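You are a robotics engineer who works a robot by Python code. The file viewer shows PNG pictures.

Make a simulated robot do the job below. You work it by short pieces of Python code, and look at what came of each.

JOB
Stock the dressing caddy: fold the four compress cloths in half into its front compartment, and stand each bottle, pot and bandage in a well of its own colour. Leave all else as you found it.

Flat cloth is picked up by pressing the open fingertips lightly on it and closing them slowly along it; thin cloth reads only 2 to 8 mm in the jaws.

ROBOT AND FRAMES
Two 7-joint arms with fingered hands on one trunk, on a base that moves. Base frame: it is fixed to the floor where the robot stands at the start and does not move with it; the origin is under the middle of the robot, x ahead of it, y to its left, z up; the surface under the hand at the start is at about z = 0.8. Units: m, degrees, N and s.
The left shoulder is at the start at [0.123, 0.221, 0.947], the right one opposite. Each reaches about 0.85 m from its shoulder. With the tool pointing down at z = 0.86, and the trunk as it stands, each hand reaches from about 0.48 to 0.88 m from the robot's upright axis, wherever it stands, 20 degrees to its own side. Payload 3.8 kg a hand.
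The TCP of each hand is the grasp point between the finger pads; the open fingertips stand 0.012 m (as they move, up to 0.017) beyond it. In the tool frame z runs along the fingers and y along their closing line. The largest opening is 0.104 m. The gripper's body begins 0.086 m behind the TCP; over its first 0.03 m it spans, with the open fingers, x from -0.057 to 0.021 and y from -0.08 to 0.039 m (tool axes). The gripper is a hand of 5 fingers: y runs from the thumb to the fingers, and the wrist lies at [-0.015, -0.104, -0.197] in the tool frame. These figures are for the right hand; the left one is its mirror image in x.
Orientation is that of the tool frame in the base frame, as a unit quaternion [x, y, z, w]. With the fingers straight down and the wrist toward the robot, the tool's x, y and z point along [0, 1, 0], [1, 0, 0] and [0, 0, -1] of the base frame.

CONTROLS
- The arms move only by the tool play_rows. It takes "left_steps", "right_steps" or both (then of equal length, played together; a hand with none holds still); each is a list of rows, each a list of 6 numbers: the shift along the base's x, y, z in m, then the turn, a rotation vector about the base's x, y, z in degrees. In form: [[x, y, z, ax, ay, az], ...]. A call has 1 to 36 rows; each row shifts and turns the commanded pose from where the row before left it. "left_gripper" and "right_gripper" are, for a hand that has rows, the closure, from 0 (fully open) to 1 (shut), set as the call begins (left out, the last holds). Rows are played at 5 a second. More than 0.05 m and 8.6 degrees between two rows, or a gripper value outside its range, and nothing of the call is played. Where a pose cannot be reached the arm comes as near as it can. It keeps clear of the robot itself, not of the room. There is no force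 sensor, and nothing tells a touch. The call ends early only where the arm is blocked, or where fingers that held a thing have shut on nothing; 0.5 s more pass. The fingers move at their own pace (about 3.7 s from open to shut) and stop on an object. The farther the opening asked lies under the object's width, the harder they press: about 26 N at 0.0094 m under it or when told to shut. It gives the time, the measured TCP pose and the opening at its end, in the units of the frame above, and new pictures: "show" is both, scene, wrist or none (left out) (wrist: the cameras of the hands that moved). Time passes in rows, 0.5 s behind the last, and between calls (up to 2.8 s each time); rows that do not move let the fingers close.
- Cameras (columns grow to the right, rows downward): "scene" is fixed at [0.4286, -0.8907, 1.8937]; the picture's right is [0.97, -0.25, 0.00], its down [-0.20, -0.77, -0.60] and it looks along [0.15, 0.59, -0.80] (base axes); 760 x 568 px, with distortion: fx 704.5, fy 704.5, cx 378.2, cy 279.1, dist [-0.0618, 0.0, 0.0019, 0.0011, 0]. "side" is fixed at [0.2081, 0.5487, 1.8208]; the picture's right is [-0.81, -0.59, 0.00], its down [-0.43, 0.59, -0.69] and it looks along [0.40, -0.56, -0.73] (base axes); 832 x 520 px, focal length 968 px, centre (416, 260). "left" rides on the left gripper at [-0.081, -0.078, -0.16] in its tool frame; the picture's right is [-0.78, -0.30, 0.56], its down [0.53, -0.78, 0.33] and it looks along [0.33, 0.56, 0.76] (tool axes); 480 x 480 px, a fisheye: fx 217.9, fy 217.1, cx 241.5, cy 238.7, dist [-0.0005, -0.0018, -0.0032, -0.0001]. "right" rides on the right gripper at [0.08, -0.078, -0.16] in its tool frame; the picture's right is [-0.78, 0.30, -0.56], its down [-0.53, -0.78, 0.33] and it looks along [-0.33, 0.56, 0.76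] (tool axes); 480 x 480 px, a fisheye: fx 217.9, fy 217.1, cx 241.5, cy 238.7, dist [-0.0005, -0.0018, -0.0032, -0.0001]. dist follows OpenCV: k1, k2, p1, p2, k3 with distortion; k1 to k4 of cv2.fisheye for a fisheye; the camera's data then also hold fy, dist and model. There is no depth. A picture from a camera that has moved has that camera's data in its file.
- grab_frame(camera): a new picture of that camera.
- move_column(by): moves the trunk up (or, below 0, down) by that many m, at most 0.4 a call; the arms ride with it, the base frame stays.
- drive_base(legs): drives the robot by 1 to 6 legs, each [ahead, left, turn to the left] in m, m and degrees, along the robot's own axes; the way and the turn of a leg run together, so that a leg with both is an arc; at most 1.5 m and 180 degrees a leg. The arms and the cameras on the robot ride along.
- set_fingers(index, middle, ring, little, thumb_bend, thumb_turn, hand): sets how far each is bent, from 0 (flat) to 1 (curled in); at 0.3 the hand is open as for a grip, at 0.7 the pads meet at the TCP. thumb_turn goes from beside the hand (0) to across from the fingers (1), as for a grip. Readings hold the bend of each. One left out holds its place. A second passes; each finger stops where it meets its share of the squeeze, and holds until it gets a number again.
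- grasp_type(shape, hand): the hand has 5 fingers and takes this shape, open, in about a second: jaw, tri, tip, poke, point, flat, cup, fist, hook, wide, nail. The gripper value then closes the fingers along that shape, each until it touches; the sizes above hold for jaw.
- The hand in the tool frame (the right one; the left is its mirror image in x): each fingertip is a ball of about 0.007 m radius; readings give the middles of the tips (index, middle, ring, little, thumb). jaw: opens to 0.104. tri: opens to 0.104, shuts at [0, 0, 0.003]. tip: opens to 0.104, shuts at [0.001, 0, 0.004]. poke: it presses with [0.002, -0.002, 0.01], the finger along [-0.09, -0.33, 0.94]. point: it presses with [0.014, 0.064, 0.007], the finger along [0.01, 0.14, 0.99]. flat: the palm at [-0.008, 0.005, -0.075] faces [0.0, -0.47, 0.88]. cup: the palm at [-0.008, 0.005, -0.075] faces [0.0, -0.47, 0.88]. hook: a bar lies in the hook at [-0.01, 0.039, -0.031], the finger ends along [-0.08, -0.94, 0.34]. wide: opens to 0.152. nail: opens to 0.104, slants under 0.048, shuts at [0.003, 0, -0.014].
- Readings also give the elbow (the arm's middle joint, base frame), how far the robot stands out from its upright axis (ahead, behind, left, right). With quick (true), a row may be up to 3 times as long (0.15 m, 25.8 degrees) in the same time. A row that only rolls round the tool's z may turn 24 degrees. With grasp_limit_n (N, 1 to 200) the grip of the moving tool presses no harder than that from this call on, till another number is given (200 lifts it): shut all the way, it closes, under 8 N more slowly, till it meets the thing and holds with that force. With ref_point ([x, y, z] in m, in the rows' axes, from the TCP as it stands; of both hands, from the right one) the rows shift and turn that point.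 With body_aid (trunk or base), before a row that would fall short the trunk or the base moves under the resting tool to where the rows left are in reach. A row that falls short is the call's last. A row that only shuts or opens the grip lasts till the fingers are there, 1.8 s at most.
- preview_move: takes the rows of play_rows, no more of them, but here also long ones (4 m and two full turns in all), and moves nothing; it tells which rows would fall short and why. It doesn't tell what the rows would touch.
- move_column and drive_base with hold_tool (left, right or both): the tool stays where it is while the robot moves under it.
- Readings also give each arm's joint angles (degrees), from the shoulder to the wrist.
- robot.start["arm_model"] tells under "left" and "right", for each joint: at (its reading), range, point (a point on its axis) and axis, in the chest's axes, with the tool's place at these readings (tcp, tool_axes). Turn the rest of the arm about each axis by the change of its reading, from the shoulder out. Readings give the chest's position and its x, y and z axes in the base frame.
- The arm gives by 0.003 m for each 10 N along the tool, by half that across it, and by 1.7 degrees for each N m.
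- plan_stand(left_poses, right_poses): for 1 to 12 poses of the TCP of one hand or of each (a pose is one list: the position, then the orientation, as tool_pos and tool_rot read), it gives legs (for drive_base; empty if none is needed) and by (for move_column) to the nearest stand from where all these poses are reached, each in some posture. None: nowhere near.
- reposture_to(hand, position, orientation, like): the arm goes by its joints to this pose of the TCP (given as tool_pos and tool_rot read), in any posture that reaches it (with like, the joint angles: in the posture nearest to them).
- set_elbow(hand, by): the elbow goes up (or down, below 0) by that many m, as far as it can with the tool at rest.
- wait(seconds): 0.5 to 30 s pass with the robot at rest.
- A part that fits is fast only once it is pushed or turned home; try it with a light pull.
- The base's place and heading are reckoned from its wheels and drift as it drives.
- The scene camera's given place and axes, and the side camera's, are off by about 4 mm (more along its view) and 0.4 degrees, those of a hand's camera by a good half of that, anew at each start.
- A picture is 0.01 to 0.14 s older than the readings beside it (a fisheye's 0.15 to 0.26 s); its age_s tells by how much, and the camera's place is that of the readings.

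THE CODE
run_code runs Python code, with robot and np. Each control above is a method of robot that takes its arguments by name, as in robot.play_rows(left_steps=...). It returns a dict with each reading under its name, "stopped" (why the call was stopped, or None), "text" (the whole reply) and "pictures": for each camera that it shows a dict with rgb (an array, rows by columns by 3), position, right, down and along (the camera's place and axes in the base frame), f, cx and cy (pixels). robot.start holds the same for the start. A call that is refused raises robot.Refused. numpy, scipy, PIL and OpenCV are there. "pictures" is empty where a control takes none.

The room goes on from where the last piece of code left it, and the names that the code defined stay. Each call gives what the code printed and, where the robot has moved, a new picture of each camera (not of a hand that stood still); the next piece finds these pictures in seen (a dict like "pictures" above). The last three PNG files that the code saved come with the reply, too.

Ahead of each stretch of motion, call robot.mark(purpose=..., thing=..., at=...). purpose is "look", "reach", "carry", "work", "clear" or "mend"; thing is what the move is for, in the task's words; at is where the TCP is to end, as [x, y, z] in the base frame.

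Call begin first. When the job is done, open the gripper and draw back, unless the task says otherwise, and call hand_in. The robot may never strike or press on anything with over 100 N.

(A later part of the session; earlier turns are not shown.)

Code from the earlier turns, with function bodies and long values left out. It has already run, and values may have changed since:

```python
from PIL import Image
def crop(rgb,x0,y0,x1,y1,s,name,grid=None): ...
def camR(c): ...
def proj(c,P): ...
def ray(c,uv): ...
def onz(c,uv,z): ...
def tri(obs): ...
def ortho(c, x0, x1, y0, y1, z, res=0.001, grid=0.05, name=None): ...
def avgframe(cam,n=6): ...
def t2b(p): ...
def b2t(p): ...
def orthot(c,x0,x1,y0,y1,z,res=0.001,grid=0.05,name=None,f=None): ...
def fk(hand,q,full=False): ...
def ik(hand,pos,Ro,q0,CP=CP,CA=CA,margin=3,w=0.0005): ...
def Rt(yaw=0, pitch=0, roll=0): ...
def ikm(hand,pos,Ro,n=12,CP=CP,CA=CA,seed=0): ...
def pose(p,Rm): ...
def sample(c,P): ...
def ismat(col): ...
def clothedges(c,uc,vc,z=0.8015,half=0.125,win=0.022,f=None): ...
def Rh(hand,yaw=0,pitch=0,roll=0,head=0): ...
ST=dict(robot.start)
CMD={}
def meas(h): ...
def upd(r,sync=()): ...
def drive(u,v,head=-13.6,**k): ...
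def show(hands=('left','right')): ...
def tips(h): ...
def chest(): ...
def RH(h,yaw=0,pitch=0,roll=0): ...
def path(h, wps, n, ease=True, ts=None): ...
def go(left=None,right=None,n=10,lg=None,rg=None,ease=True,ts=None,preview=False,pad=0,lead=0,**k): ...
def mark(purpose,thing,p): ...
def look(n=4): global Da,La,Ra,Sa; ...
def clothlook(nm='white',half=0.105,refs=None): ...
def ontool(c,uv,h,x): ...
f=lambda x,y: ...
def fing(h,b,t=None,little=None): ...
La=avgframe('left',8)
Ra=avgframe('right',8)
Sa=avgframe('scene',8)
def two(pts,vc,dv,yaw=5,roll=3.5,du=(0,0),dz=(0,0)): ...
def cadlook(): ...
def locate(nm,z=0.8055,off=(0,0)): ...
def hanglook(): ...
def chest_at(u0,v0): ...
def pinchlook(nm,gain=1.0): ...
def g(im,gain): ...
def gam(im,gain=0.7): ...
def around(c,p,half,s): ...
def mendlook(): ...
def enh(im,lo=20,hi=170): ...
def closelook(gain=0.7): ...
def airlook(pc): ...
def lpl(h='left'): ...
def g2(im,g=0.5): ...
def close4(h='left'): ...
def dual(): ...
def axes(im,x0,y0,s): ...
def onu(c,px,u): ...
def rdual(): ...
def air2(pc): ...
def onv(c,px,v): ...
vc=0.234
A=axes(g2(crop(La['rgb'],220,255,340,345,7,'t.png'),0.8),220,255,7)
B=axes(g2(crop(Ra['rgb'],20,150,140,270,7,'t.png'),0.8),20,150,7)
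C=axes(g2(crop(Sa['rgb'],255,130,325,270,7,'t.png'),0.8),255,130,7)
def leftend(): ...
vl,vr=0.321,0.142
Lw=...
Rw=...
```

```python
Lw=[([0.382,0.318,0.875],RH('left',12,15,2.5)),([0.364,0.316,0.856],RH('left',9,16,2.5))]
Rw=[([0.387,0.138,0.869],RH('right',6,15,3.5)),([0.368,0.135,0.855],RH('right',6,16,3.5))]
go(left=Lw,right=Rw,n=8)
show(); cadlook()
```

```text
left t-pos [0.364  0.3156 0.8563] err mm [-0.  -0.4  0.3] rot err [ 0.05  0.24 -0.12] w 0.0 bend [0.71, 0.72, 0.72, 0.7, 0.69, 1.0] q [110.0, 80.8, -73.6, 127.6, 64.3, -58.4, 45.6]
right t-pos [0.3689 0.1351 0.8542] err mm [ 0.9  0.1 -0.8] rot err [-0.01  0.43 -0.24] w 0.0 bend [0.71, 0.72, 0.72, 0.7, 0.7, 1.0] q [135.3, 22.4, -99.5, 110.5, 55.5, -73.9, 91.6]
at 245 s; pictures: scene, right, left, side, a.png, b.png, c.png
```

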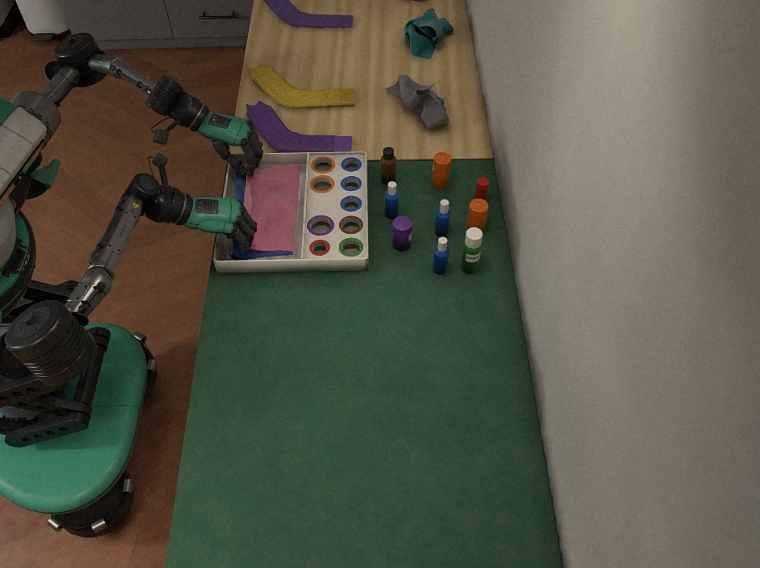

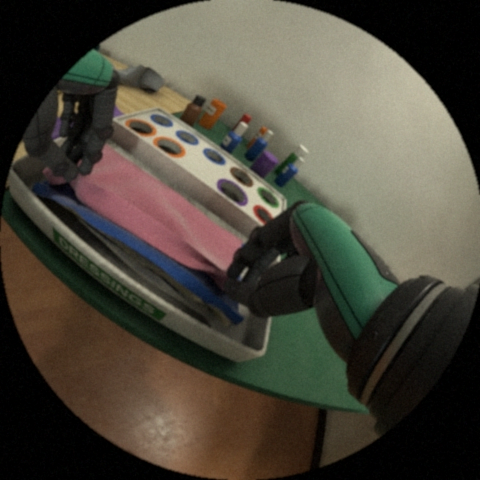

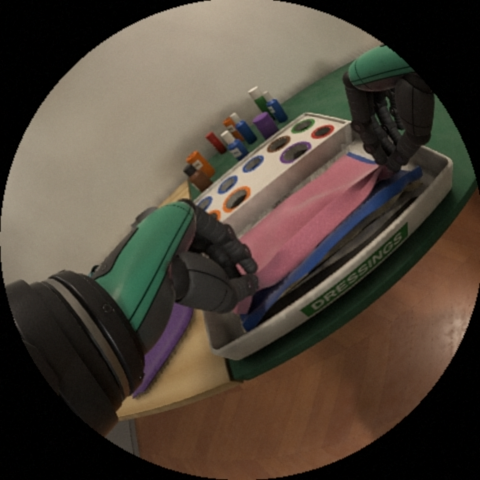

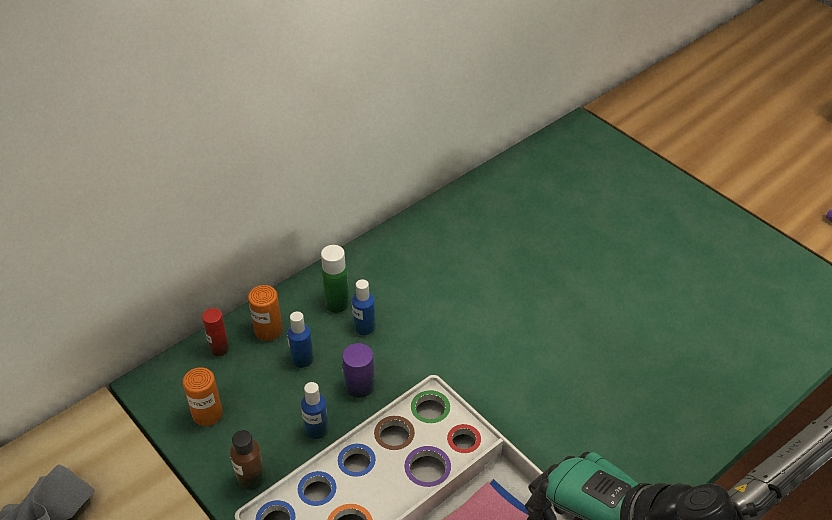

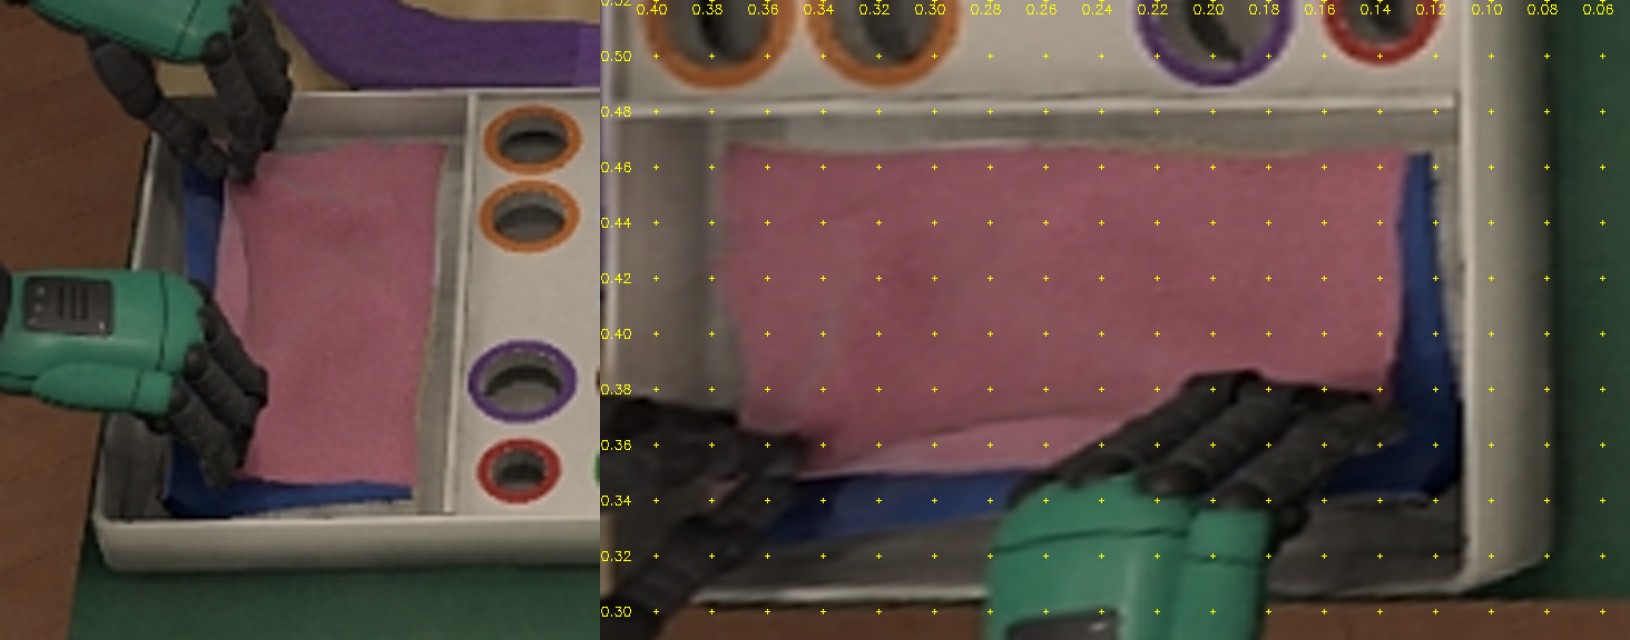

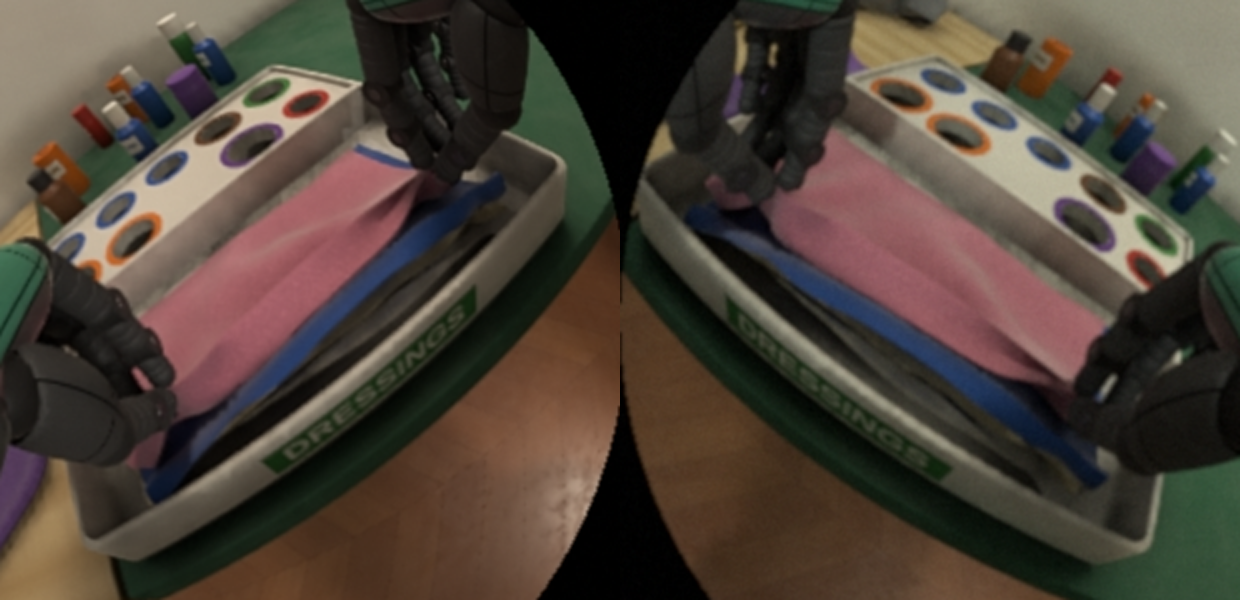

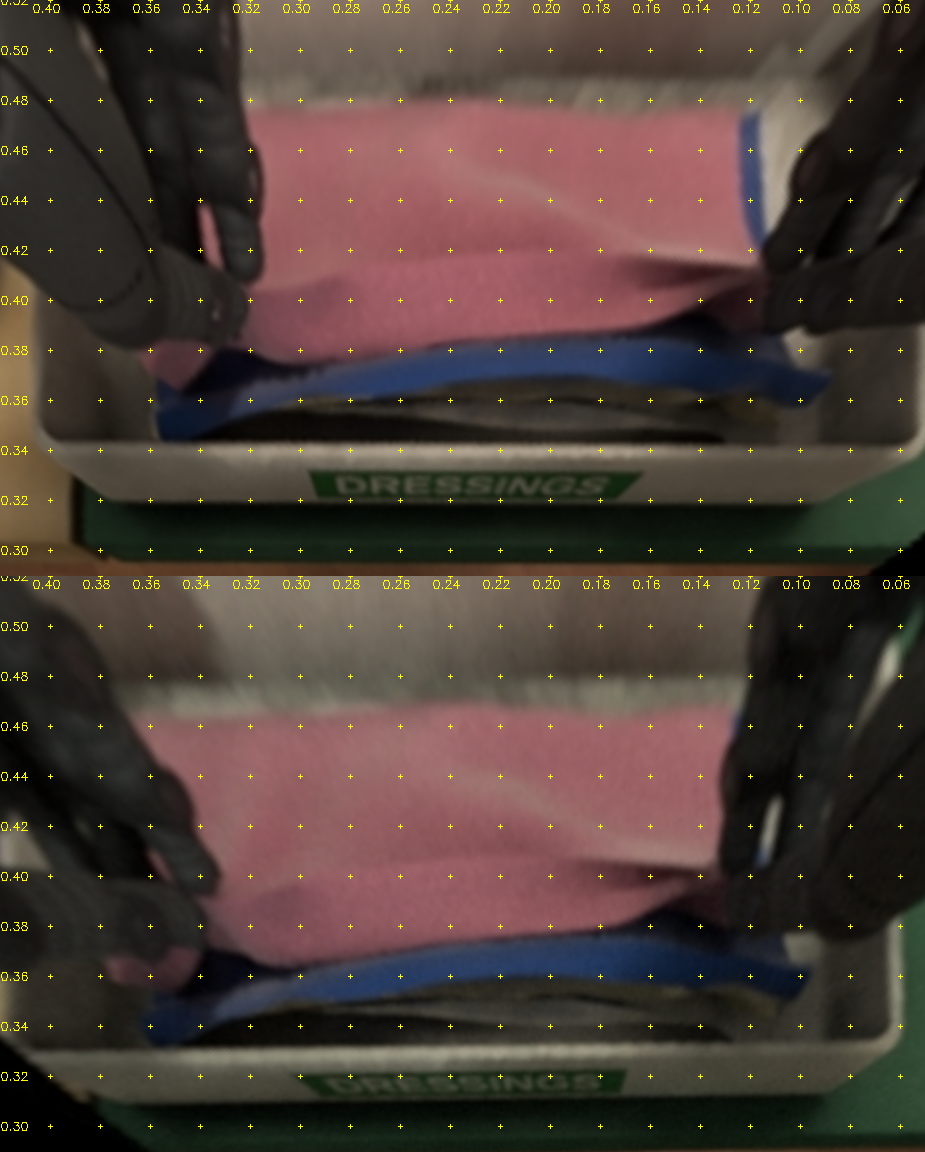

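```python
Lw=[([0.358,0.316,0.852],RH('left',9,16,2.5))]
Rw=[([0.361,0.134,0.852],RH('right',6,16,3.5))]
go(left=Lw,right=Rw,n=2)
mark('clear','pink compress cloth',[0.42,0.225,0.945])
go(left=Lw,right=Rw,n=1,lg=0.8,rg=0.8)
Lw=[([0.359,0.316,0.882],RH('left',9,15,2.5)),([0.41,0.325,0.945],RH('left',8,12,2.5))]
Rw=[([0.362,0.134,0.882],RH('right',6,15,3.5)),([0.41,0.10,0.945],RH('right',6,12,3.5))]
go(left=Lw,right=Rw,n=8)
show(); cadlook()
```

```text
left t-pos [0.4107 0.3255 0.9444] err mm [ 0.7  0.5 -0.6] rot err [-0.02  0.12 -0.03] w 0.0212 bend [0.62, 0.62, 0.62, 0.62, 0.62, 1.0] q [119.5, 66.9, -69.1, 108.1, 75.4, -72.3, 35.2]
right t-pos [0.4113 0.1005 0.9445] err mm [ 1.3  0.5 -0.5] rot err [-0.15 -0.08 -0.05] w 0.0203 bend [0.61, 0.62, 0.62, 0.62, 0.62, 1.0] q [139.4, 25.2, -92.4, 97.2, 69.9, -73.9, 71.8]
at 249 s; pictures: scene, right, left, side, a.png, b.png, c.png
```

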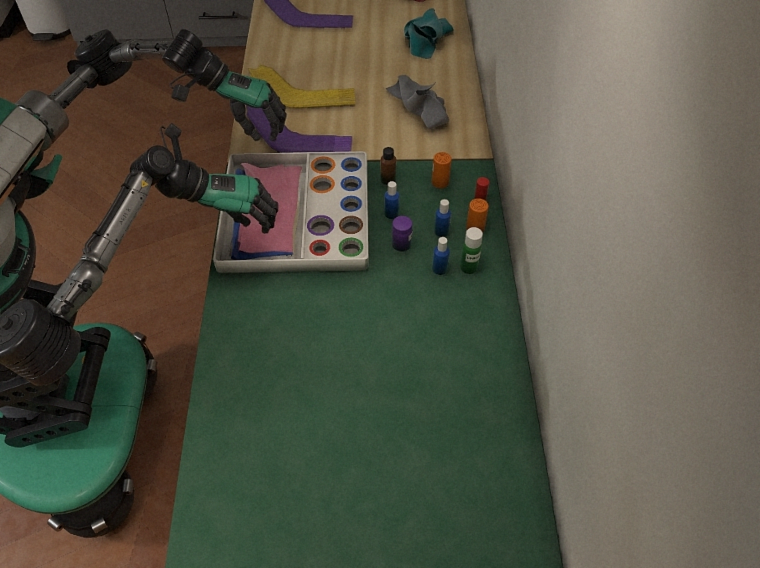

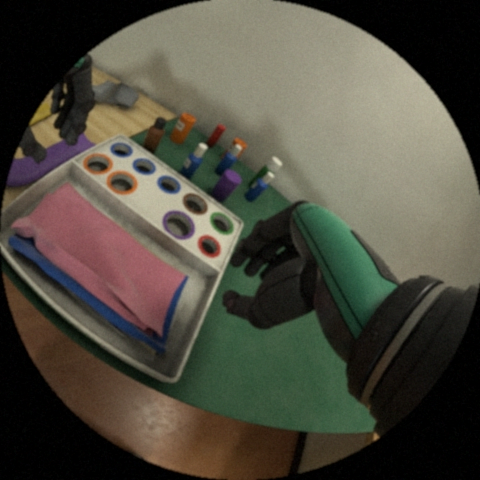

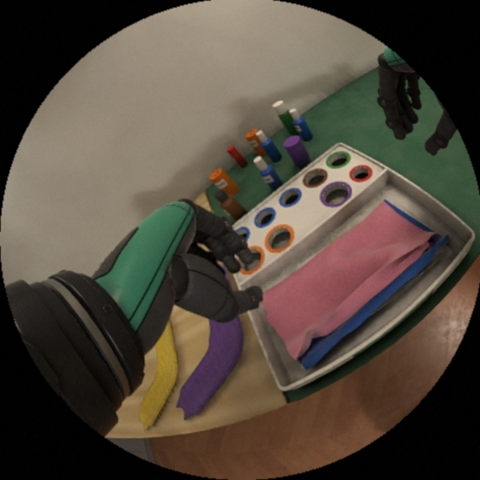

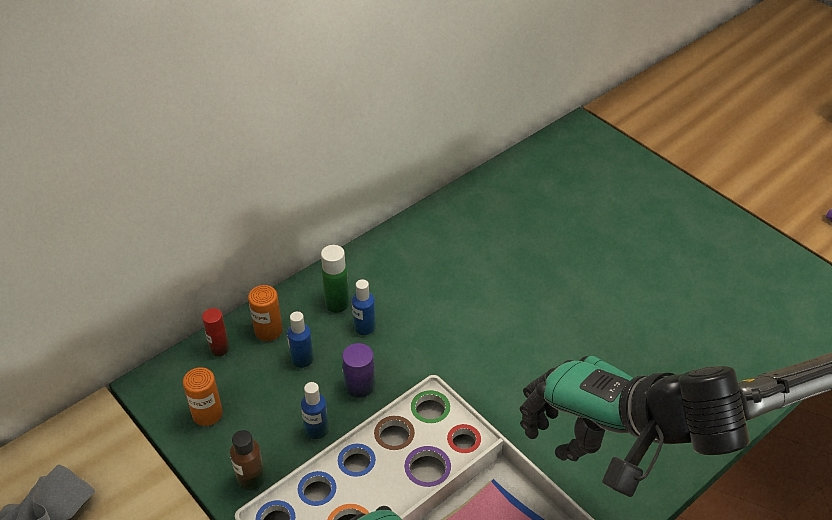

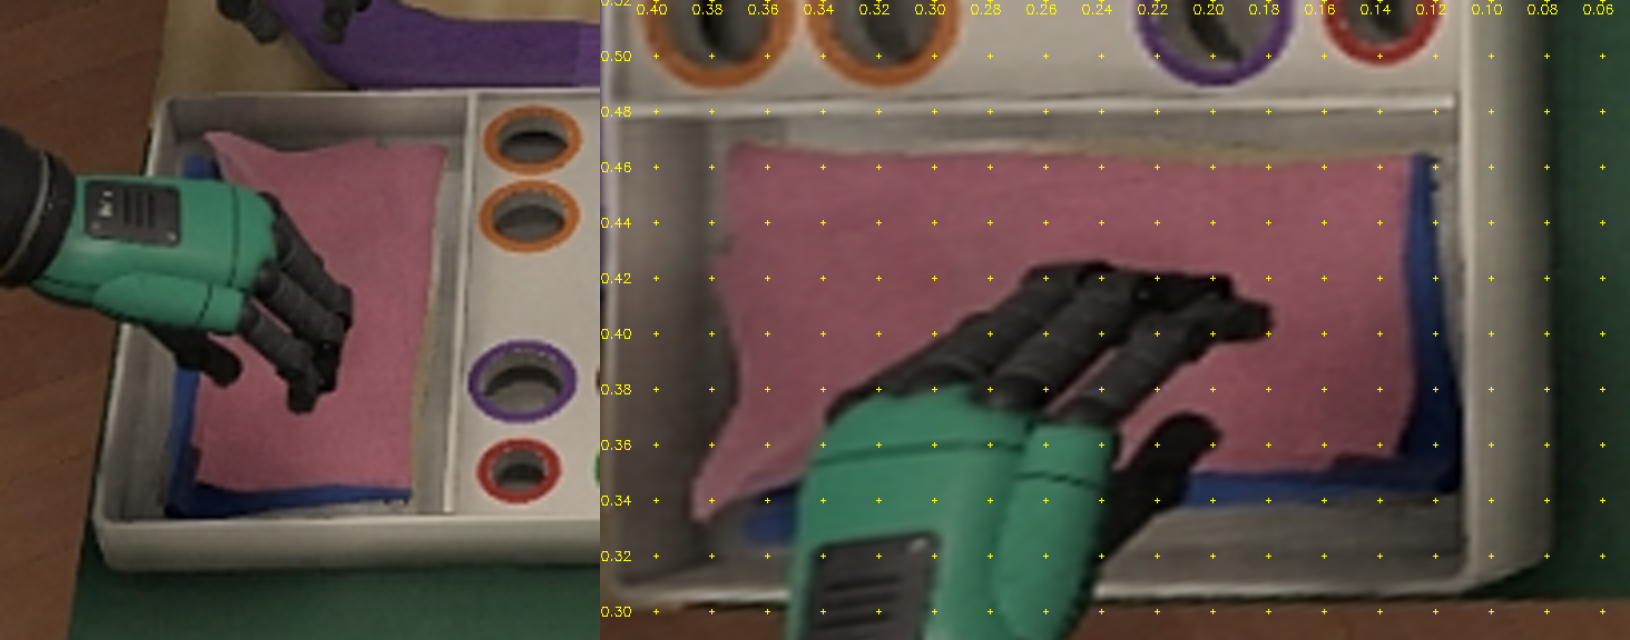

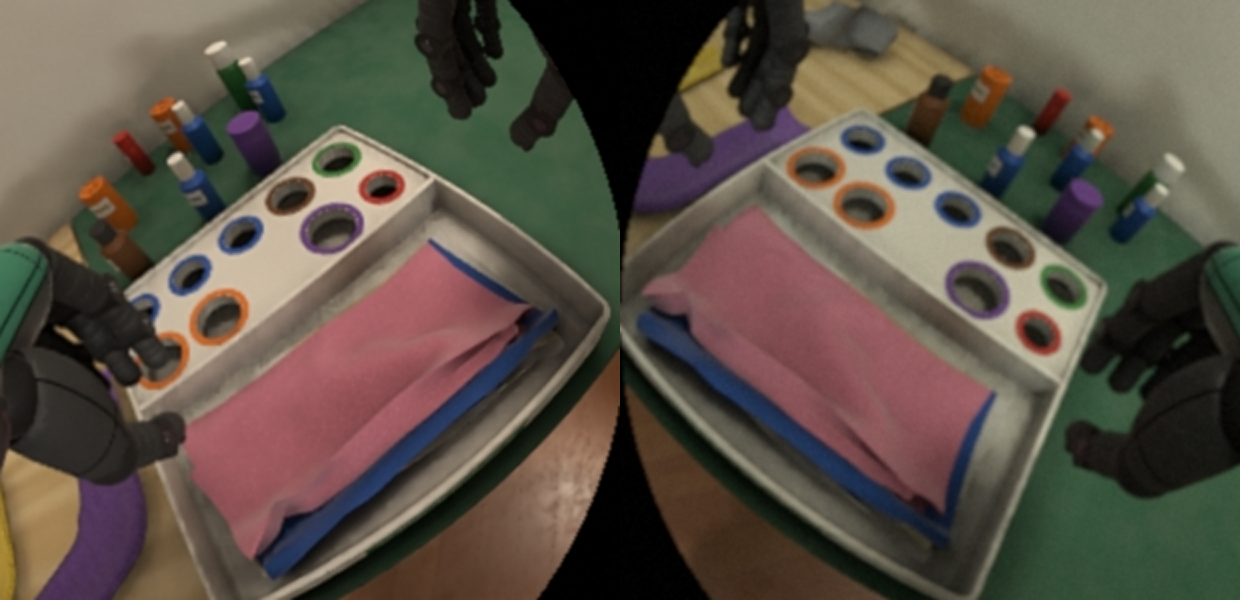

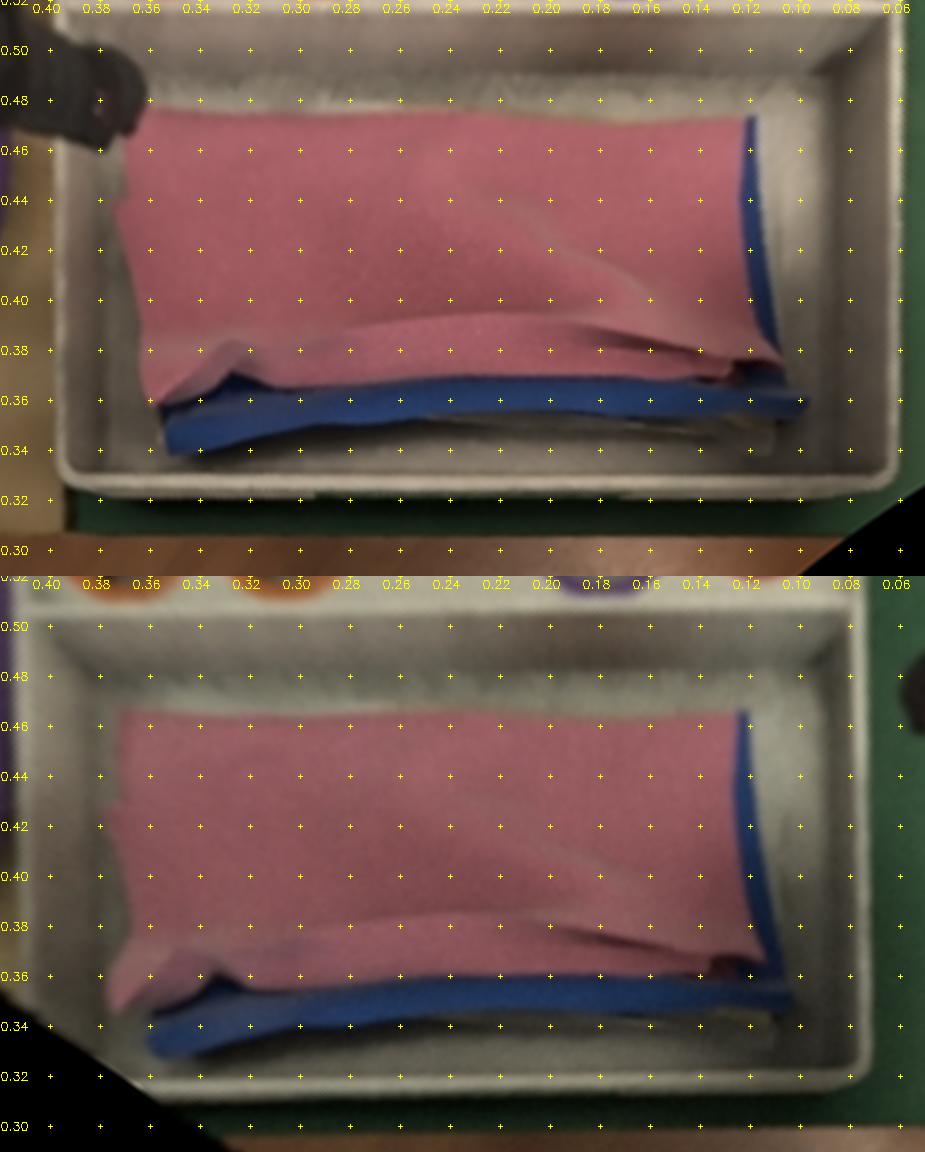

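```python
look(16)
A=axes(g2(crop(La['rgb'],245,275,335,375,7,'t.png'),0.9),245,275,7)
B=axes(g2(crop(Ra['rgb'],5,170,95,270,7,'t.png'),0.9),5,170,7)
C=axes(g2(crop(Sa['rgb'],228,150,312,195,14,'t.png'),0.9),228,150,14)
Image.fromarray(np.hstack([A,B])).save('a.png');Image.fromarray(C).save('c.png')
```

```text
at 249 s; pictures: t.png, a.png, c.png
```

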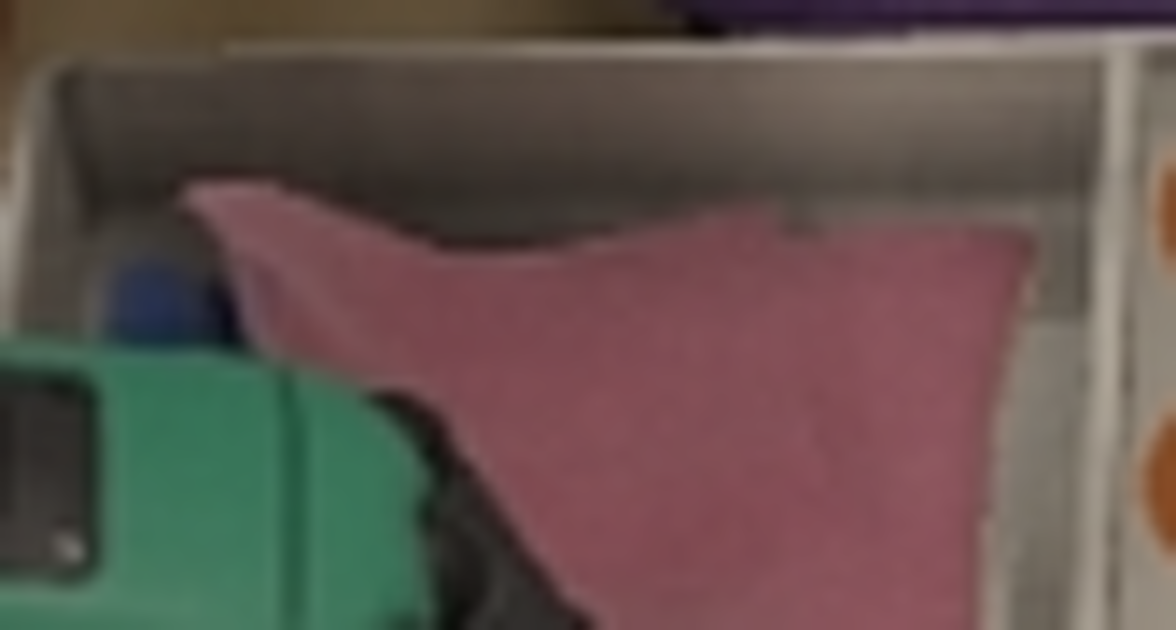

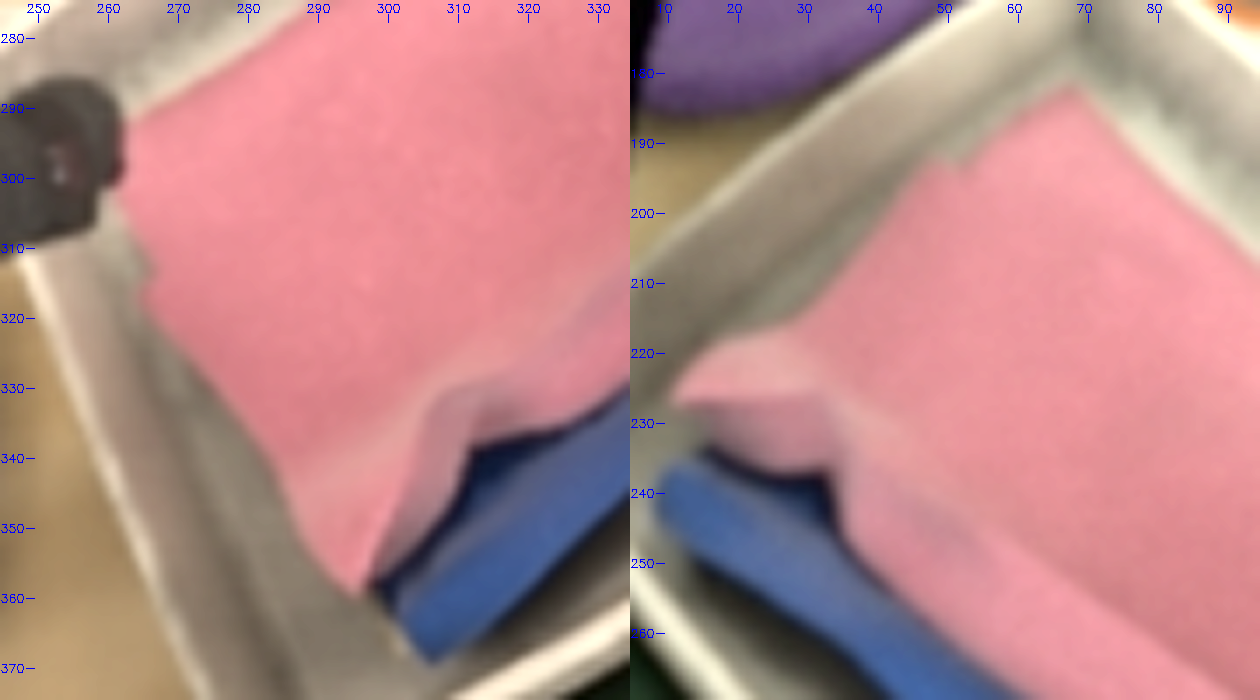

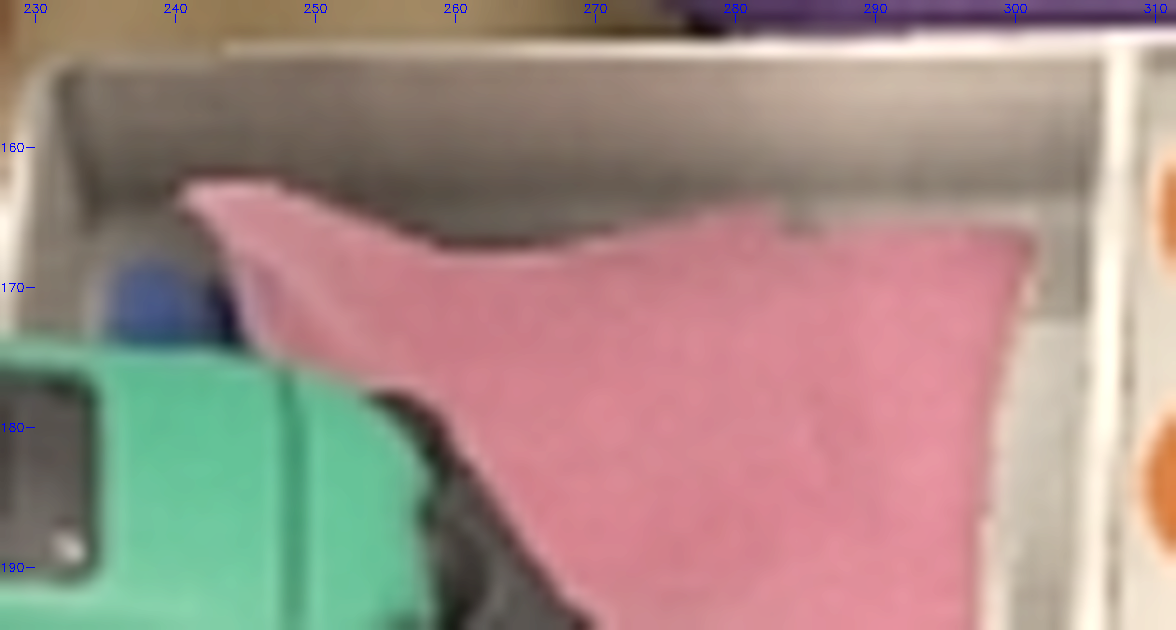

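```python
for nm,obs in dict(step=[(Sa,(283,164.2)),(Ra,(48.3,192.3)),(La,(264.5,316.3))],corner=[(Sa,(301.2,166.2)),(Ra,(67.8,181.8))],tip=[(Sa,(240.2,163.5)),(Ra,(10.3,227)),(La,(295.3,359.8))]).items():
    P,e=tri(obs); print(nm,b2t(P).round(4),e)
    if len(obs)==3: P,e=tri([obs[0],obs[2]]); print('   scene+left',b2t(P).round(4),e)
Rp=RH('left',8,10,10)
pk=np.array([-0.002,-0.002,0.01])
def pokepose(p,Rm): return (np.array(p)-b2t(Rm@pk)).tolist()
Lw=[(pokepose([0.410,0.350,0.85],Rp),Rp),(pokepose([0.411,0.354,0.816],Rp),Rp),(pokepose([0.443,0.354,0.815],Rp),Rp)]
print(Lw[1][0]); go(left=Lw,n=12,preview=True)
```

```text
step [0.4294 0.3707 0.8205] [ 0.1 -0.6  2.6 -1.9  1.6  2.7]
   scene+left [0.4316 0.3688 0.824 ] [ 0.8 -1.2  0.9  0.3]
corner [0.4681 0.3733 0.8095] [-0.  0. -0. -0.]
tip [0.344  0.348  0.8452] [ 1.3 -0.5  2.8 -2.8  2.6  3.5]
   scene+left [0.3468 0.3464 0.8502] [ 2.1 -1.7  1.3  0.7]
[0.41183249873254246, 0.3576255191557402, 0.8257037393159377]
left max row [0.023 1.59 ]
every row is in reach
left fingertips at the last pose, as now bent (base frame): [[0.53, 0.231, 0.825], [0.536, 0.246, 0.822], [0.543, 0.262, 0.823], [0.549, 0.277, 0.832], [0.5, 0.249, 0.819]]
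at 249 s; pictures: scene, side
```

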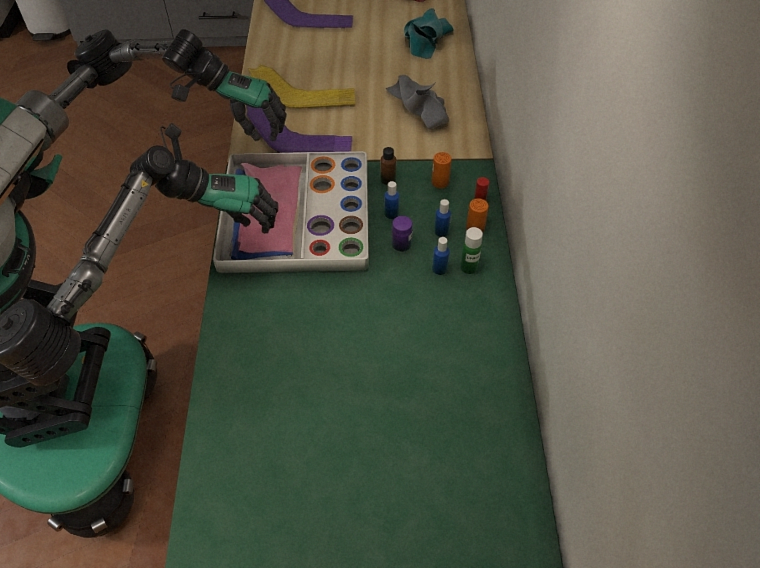

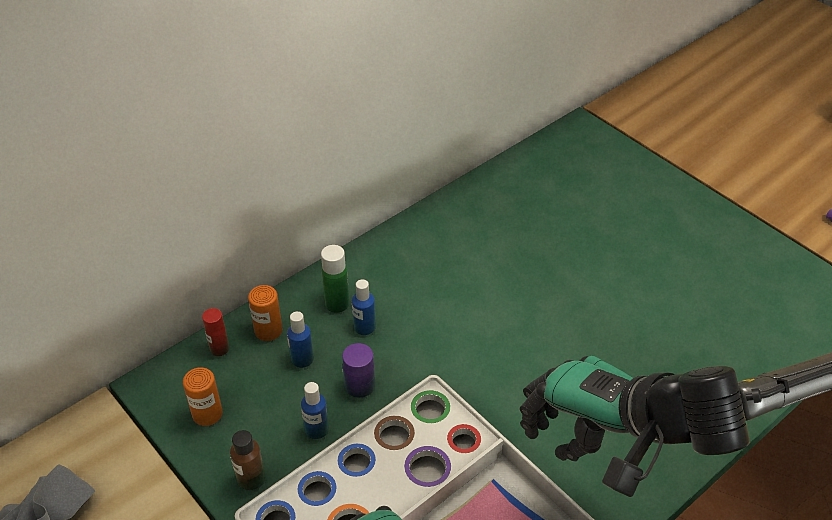

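```python
mark('work','pink compress cloth',pokepose([0.443,0.350,0.815],Rp))
r=robot.grasp_type(shape='poke',hand='left'); upd(r); print(ST['left_fingertips'],ST['left_bend'])
Lw=[(pokepose([0.410,0.347,0.845],Rp),Rp),(pokepose([0.412,0.350,0.8155],Rp),Rp)]
go(left=Lw,n=9,ts=[0.6,1],pad=1)
show(('left',)); print(tips('left').round(4).tolist())
def pinkend():
    look(12)
    A=axes(g2(crop(La['rgb'],190,190,330,350,4,'t.png'),0.9),190,190,4)
    B=axes(g2(crop(Ra['rgb'],5,150,112,257,6,'t.png'),0.9),5,150,6)[:640]
    C=axes(g2(crop(Sa['rgb'],228,140,312,204,10,'t.png'),0.9),228,140,10)
    D=np.vstack([g2(orthot(c,0.31,0.51,0.07,0.41,0.816,res=0.0004,grid=0.02),0.9) for c in(La,Ra)])
    Image.fromarray(np.hstack([A,B,C])).save('a.png');Image.fromarray(D).save('b.png')
pinkend()
```

```text
[[-0.0017, 0.0036, 0.004], [0.0091, -0.0027, -0.0446], [0.0249, -0.0068, -0.0499], [0.0378, -0.008, -0.0566], [-0.01, 0.0008, -0.0364]] [0.68, 0.91, 0.91, 0.93, 1.0, 0.95]
left t-pos [0.4135 0.3538 0.8252] err mm [ 0.7  0.1 -0. ] rot err [ 0.21 -0.1   0.07] w 0.0 bend [0.71, 0.93, 0.95, 0.96, 1.0, 1.0] q [104.0, 76.2, -71.9, 109.8, 77.1, -53.1, 31.7]
[[0.4147, 0.3505, 0.8235], [0.4046, 0.3719, 0.8687], [0.4027, 0.3897, 0.8723], [0.402, 0.4027, 0.8775], [0.4044, 0.3563, 0.865]]
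at 252 s; pictures: scene, left, side, t.png, b.png
```

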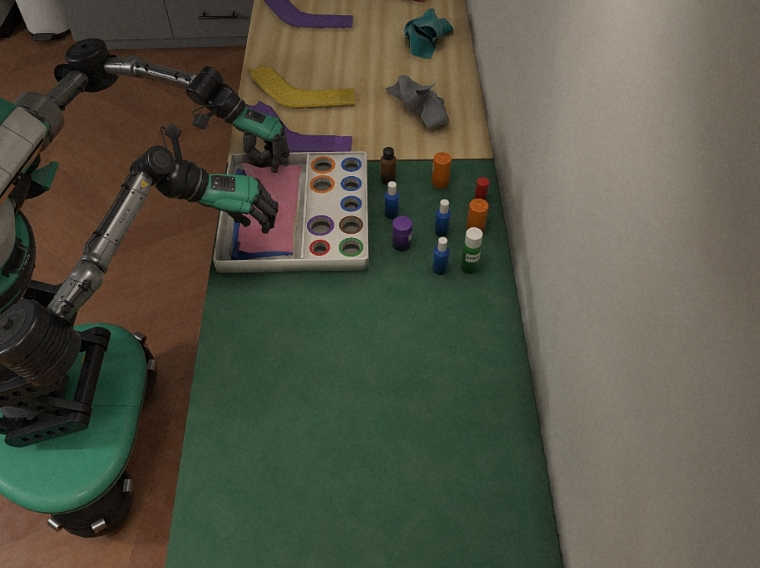

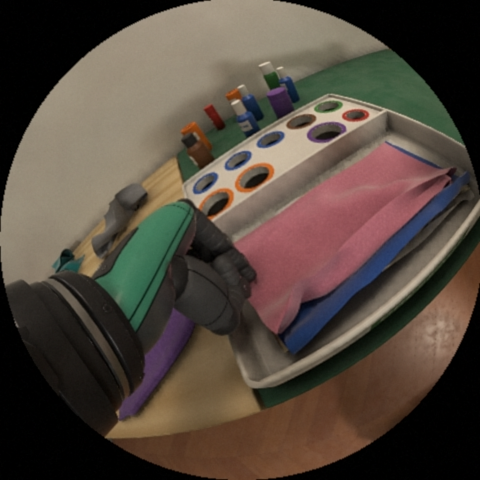

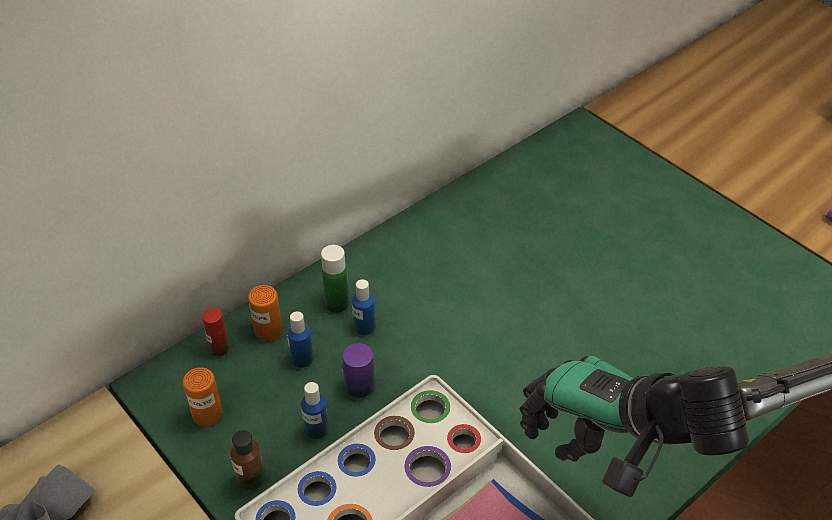

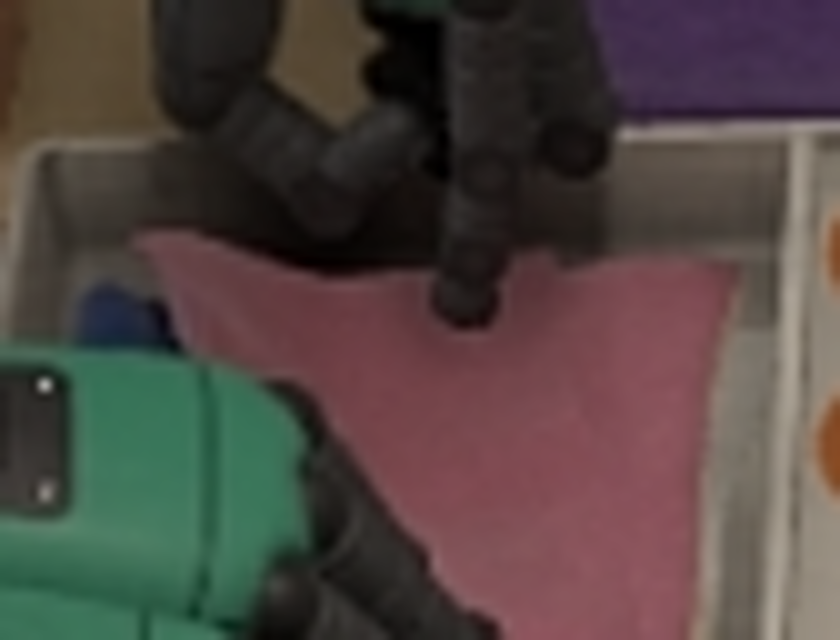

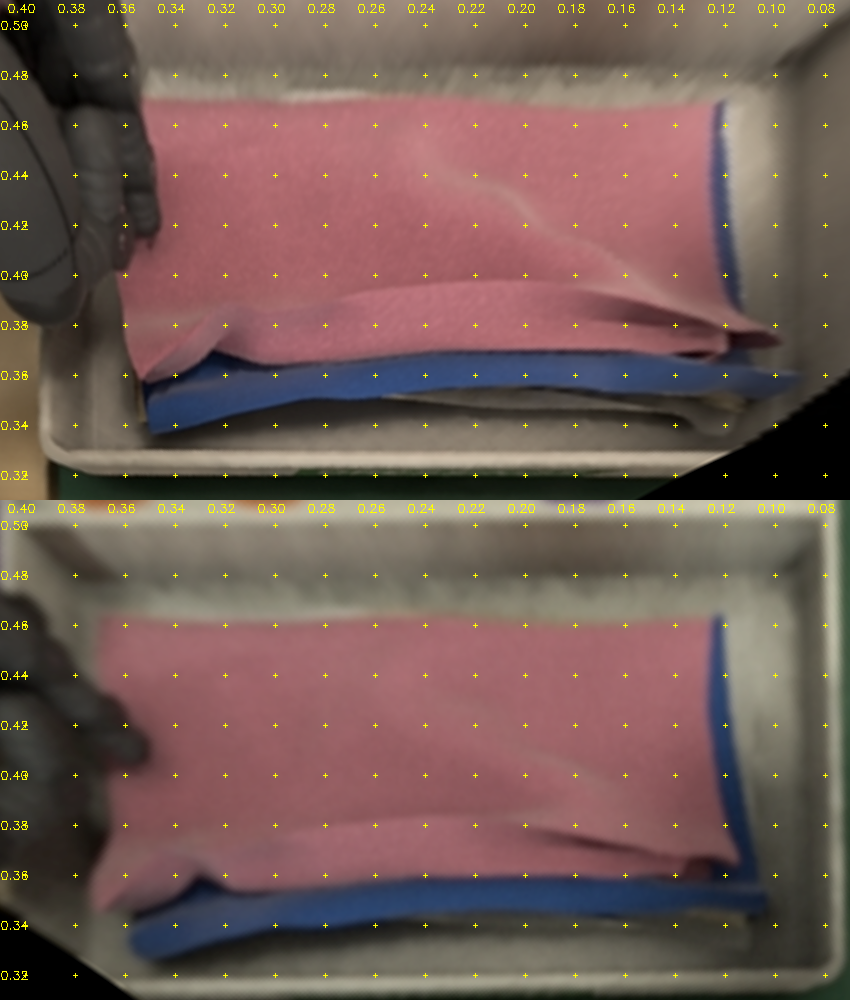

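```python
go(left=[(pokepose([0.412,0.350,0.8122],Rp),Rp)],n=2)
show(('left',))
e=b2t(meas('left')[0]-CMD['left'][0])[2]
if e>0.0006:
    go(left=[(pokepose([0.427,0.350,0.8122],Rp),Rp)],n=4)
    show(('left',))
pinkend(); Image.open('a.png').save('c.png')
```

```text
left t-pos [0.4133 0.354  0.824 ] err mm [0.5 0.4 2.1] rot err [ 0.21 -0.24  0.25] w 0.0 bend [0.71, 0.93, 0.95, 0.96, 1.0, 1.0] q [103.8, 76.4, -72.0, 109.9, 76.9, -52.7, 31.7]
left t-pos [0.4281 0.3544 0.8236] err mm [0.2 0.8 1.7] rot err [ 0.2  -0.08  0.23] w 0.0 bend [0.71, 0.93, 0.95, 0.96, 1.0, 1.0] q [103.7, 73.7, -71.8, 106.3, 77.0, -53.0, 30.4]
at 254 s; pictures: scene, left, side, t.png, b.png
```

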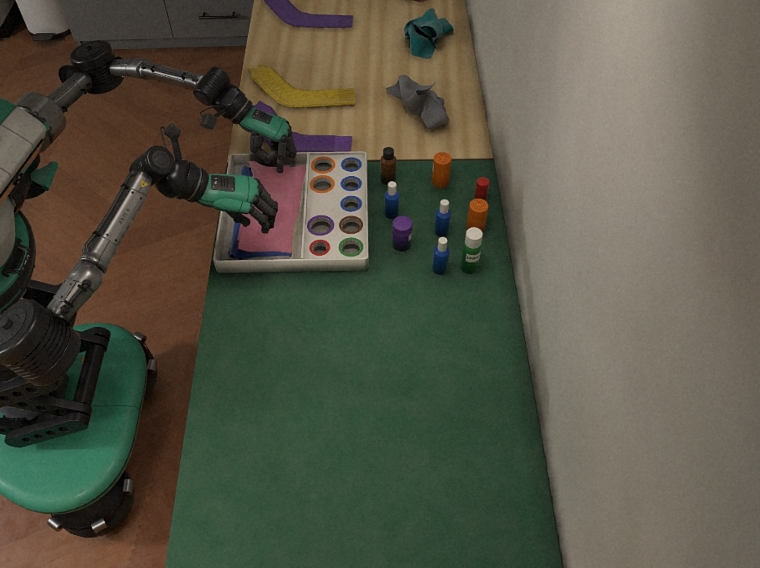

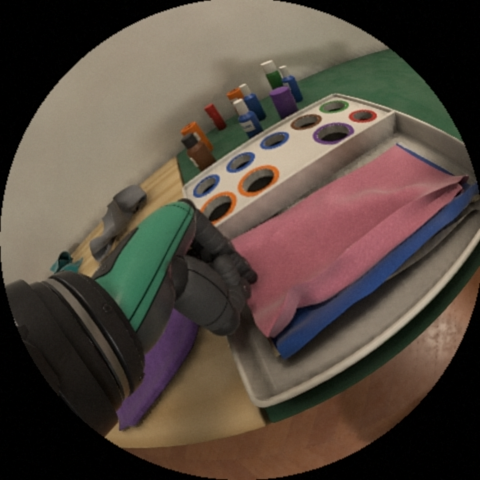

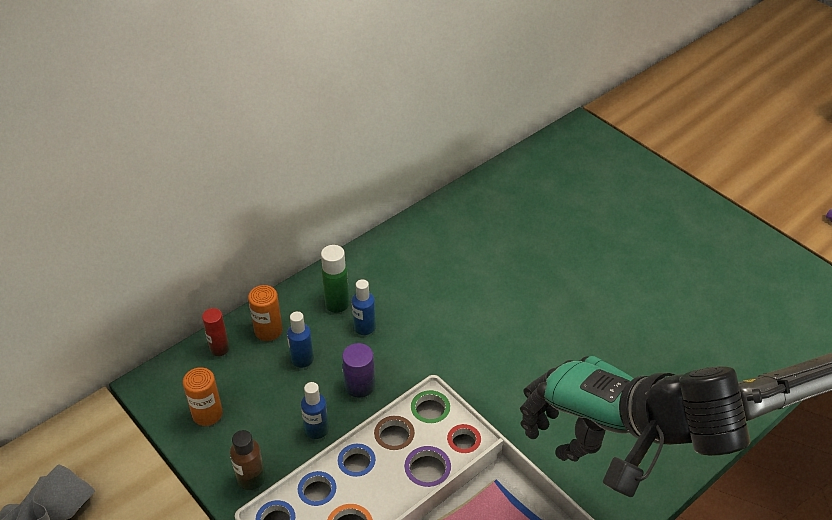

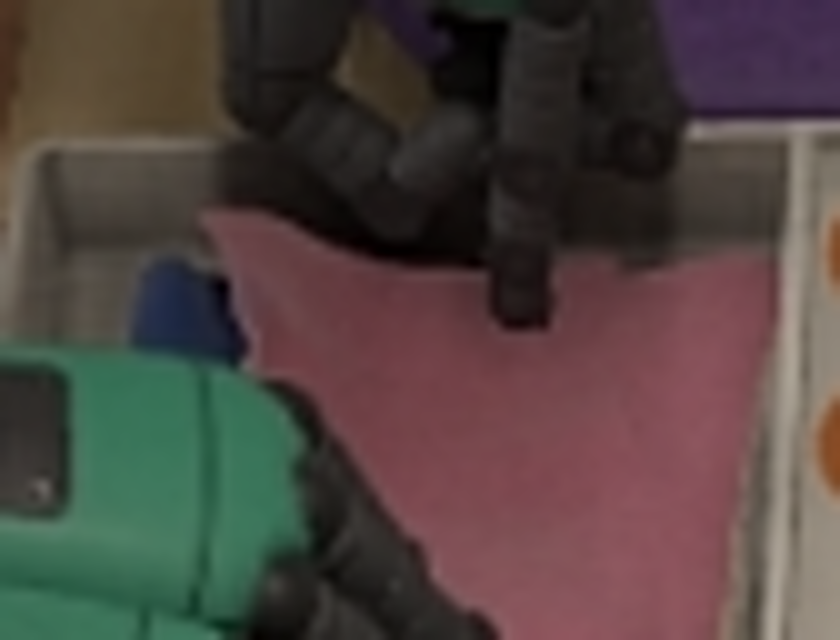

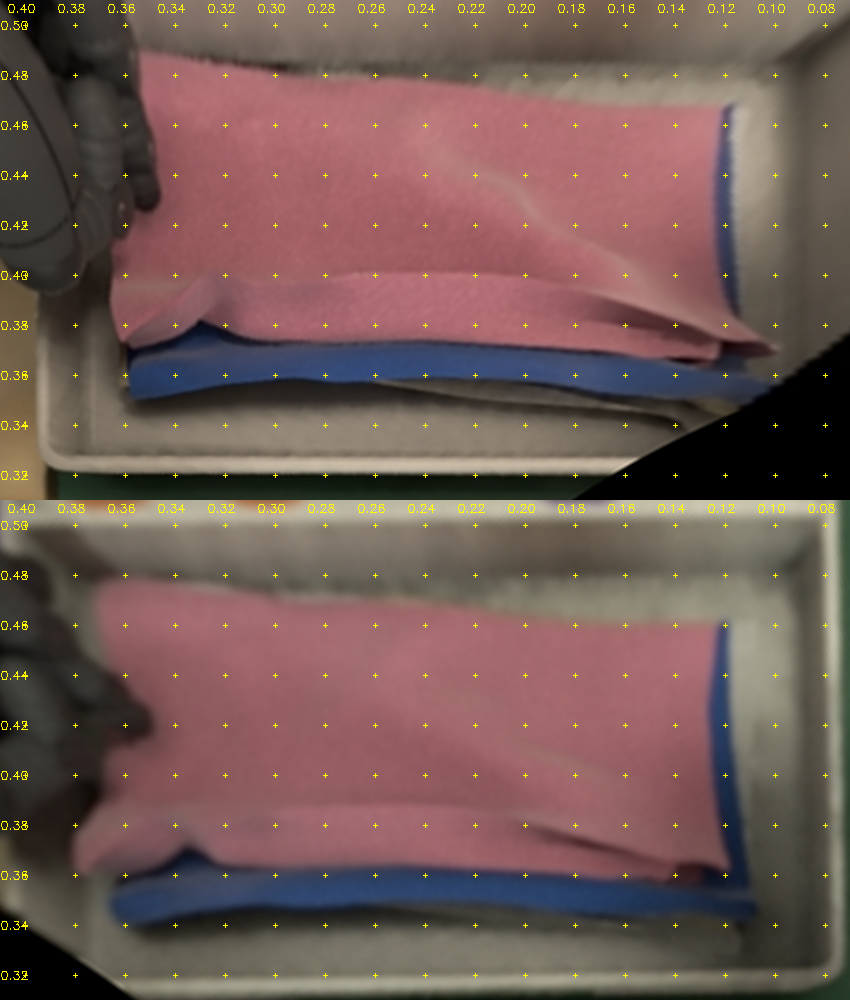

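```python
mark('mend','pink compress cloth',pokepose([0.408,0.347,0.8185],Rp))
go(left=[(pokepose([0.416,0.350,0.8122],Rp),Rp)],n=3)
go(left=[(pokepose([0.413,0.350,0.826],Rp),Rp),(pokepose([0.392,0.348,0.840],Rp),Rp),(pokepose([0.380,0.347,0.834],Rp),Rp),(pokepose([0.381,0.347,0.8205],Rp),Rp)],n=8)
show(('left',))
def pinkend():
    look(12)
    A=axes(g2(crop(La['rgb'],200,220,340,380,4,'t.png'),0.9),200,220,4)
    B=axes(g2(crop(Ra['rgb'],5,150,112,257,6,'t.png'),0.9),5,150,6)[:640]
    C=axes(g2(crop(Sa['rgb'],228,140,312,204,10,'t.png'),0.9),228,140,10)
    D=np.vstack([g2(orthot(c,0.31,0.51,0.07,0.41,0.816,res=0.0004,grid=0.02),0.9) for c in(La,Ra)])
    Image.fromarray(np.hstack([A,B])).save('a.png');Image.fromarray(C).save('c.png');Image.fromarray(D).save('b.png')
pinkend()
```

```text
left t-pos [0.3822 0.351  0.8302] err mm [ 0.3  0.4 -0. ] rot err [ 0.2  -0.08  0.23] w 0.0 bend [0.71, 0.93, 0.95, 0.96, 1.0, 1.0] q [102.5, 81.4, -69.7, 116.8, 77.1, -53.7, 34.2]
at 258 s; pictures: scene, left, side, a.png, c.png, b.png
```

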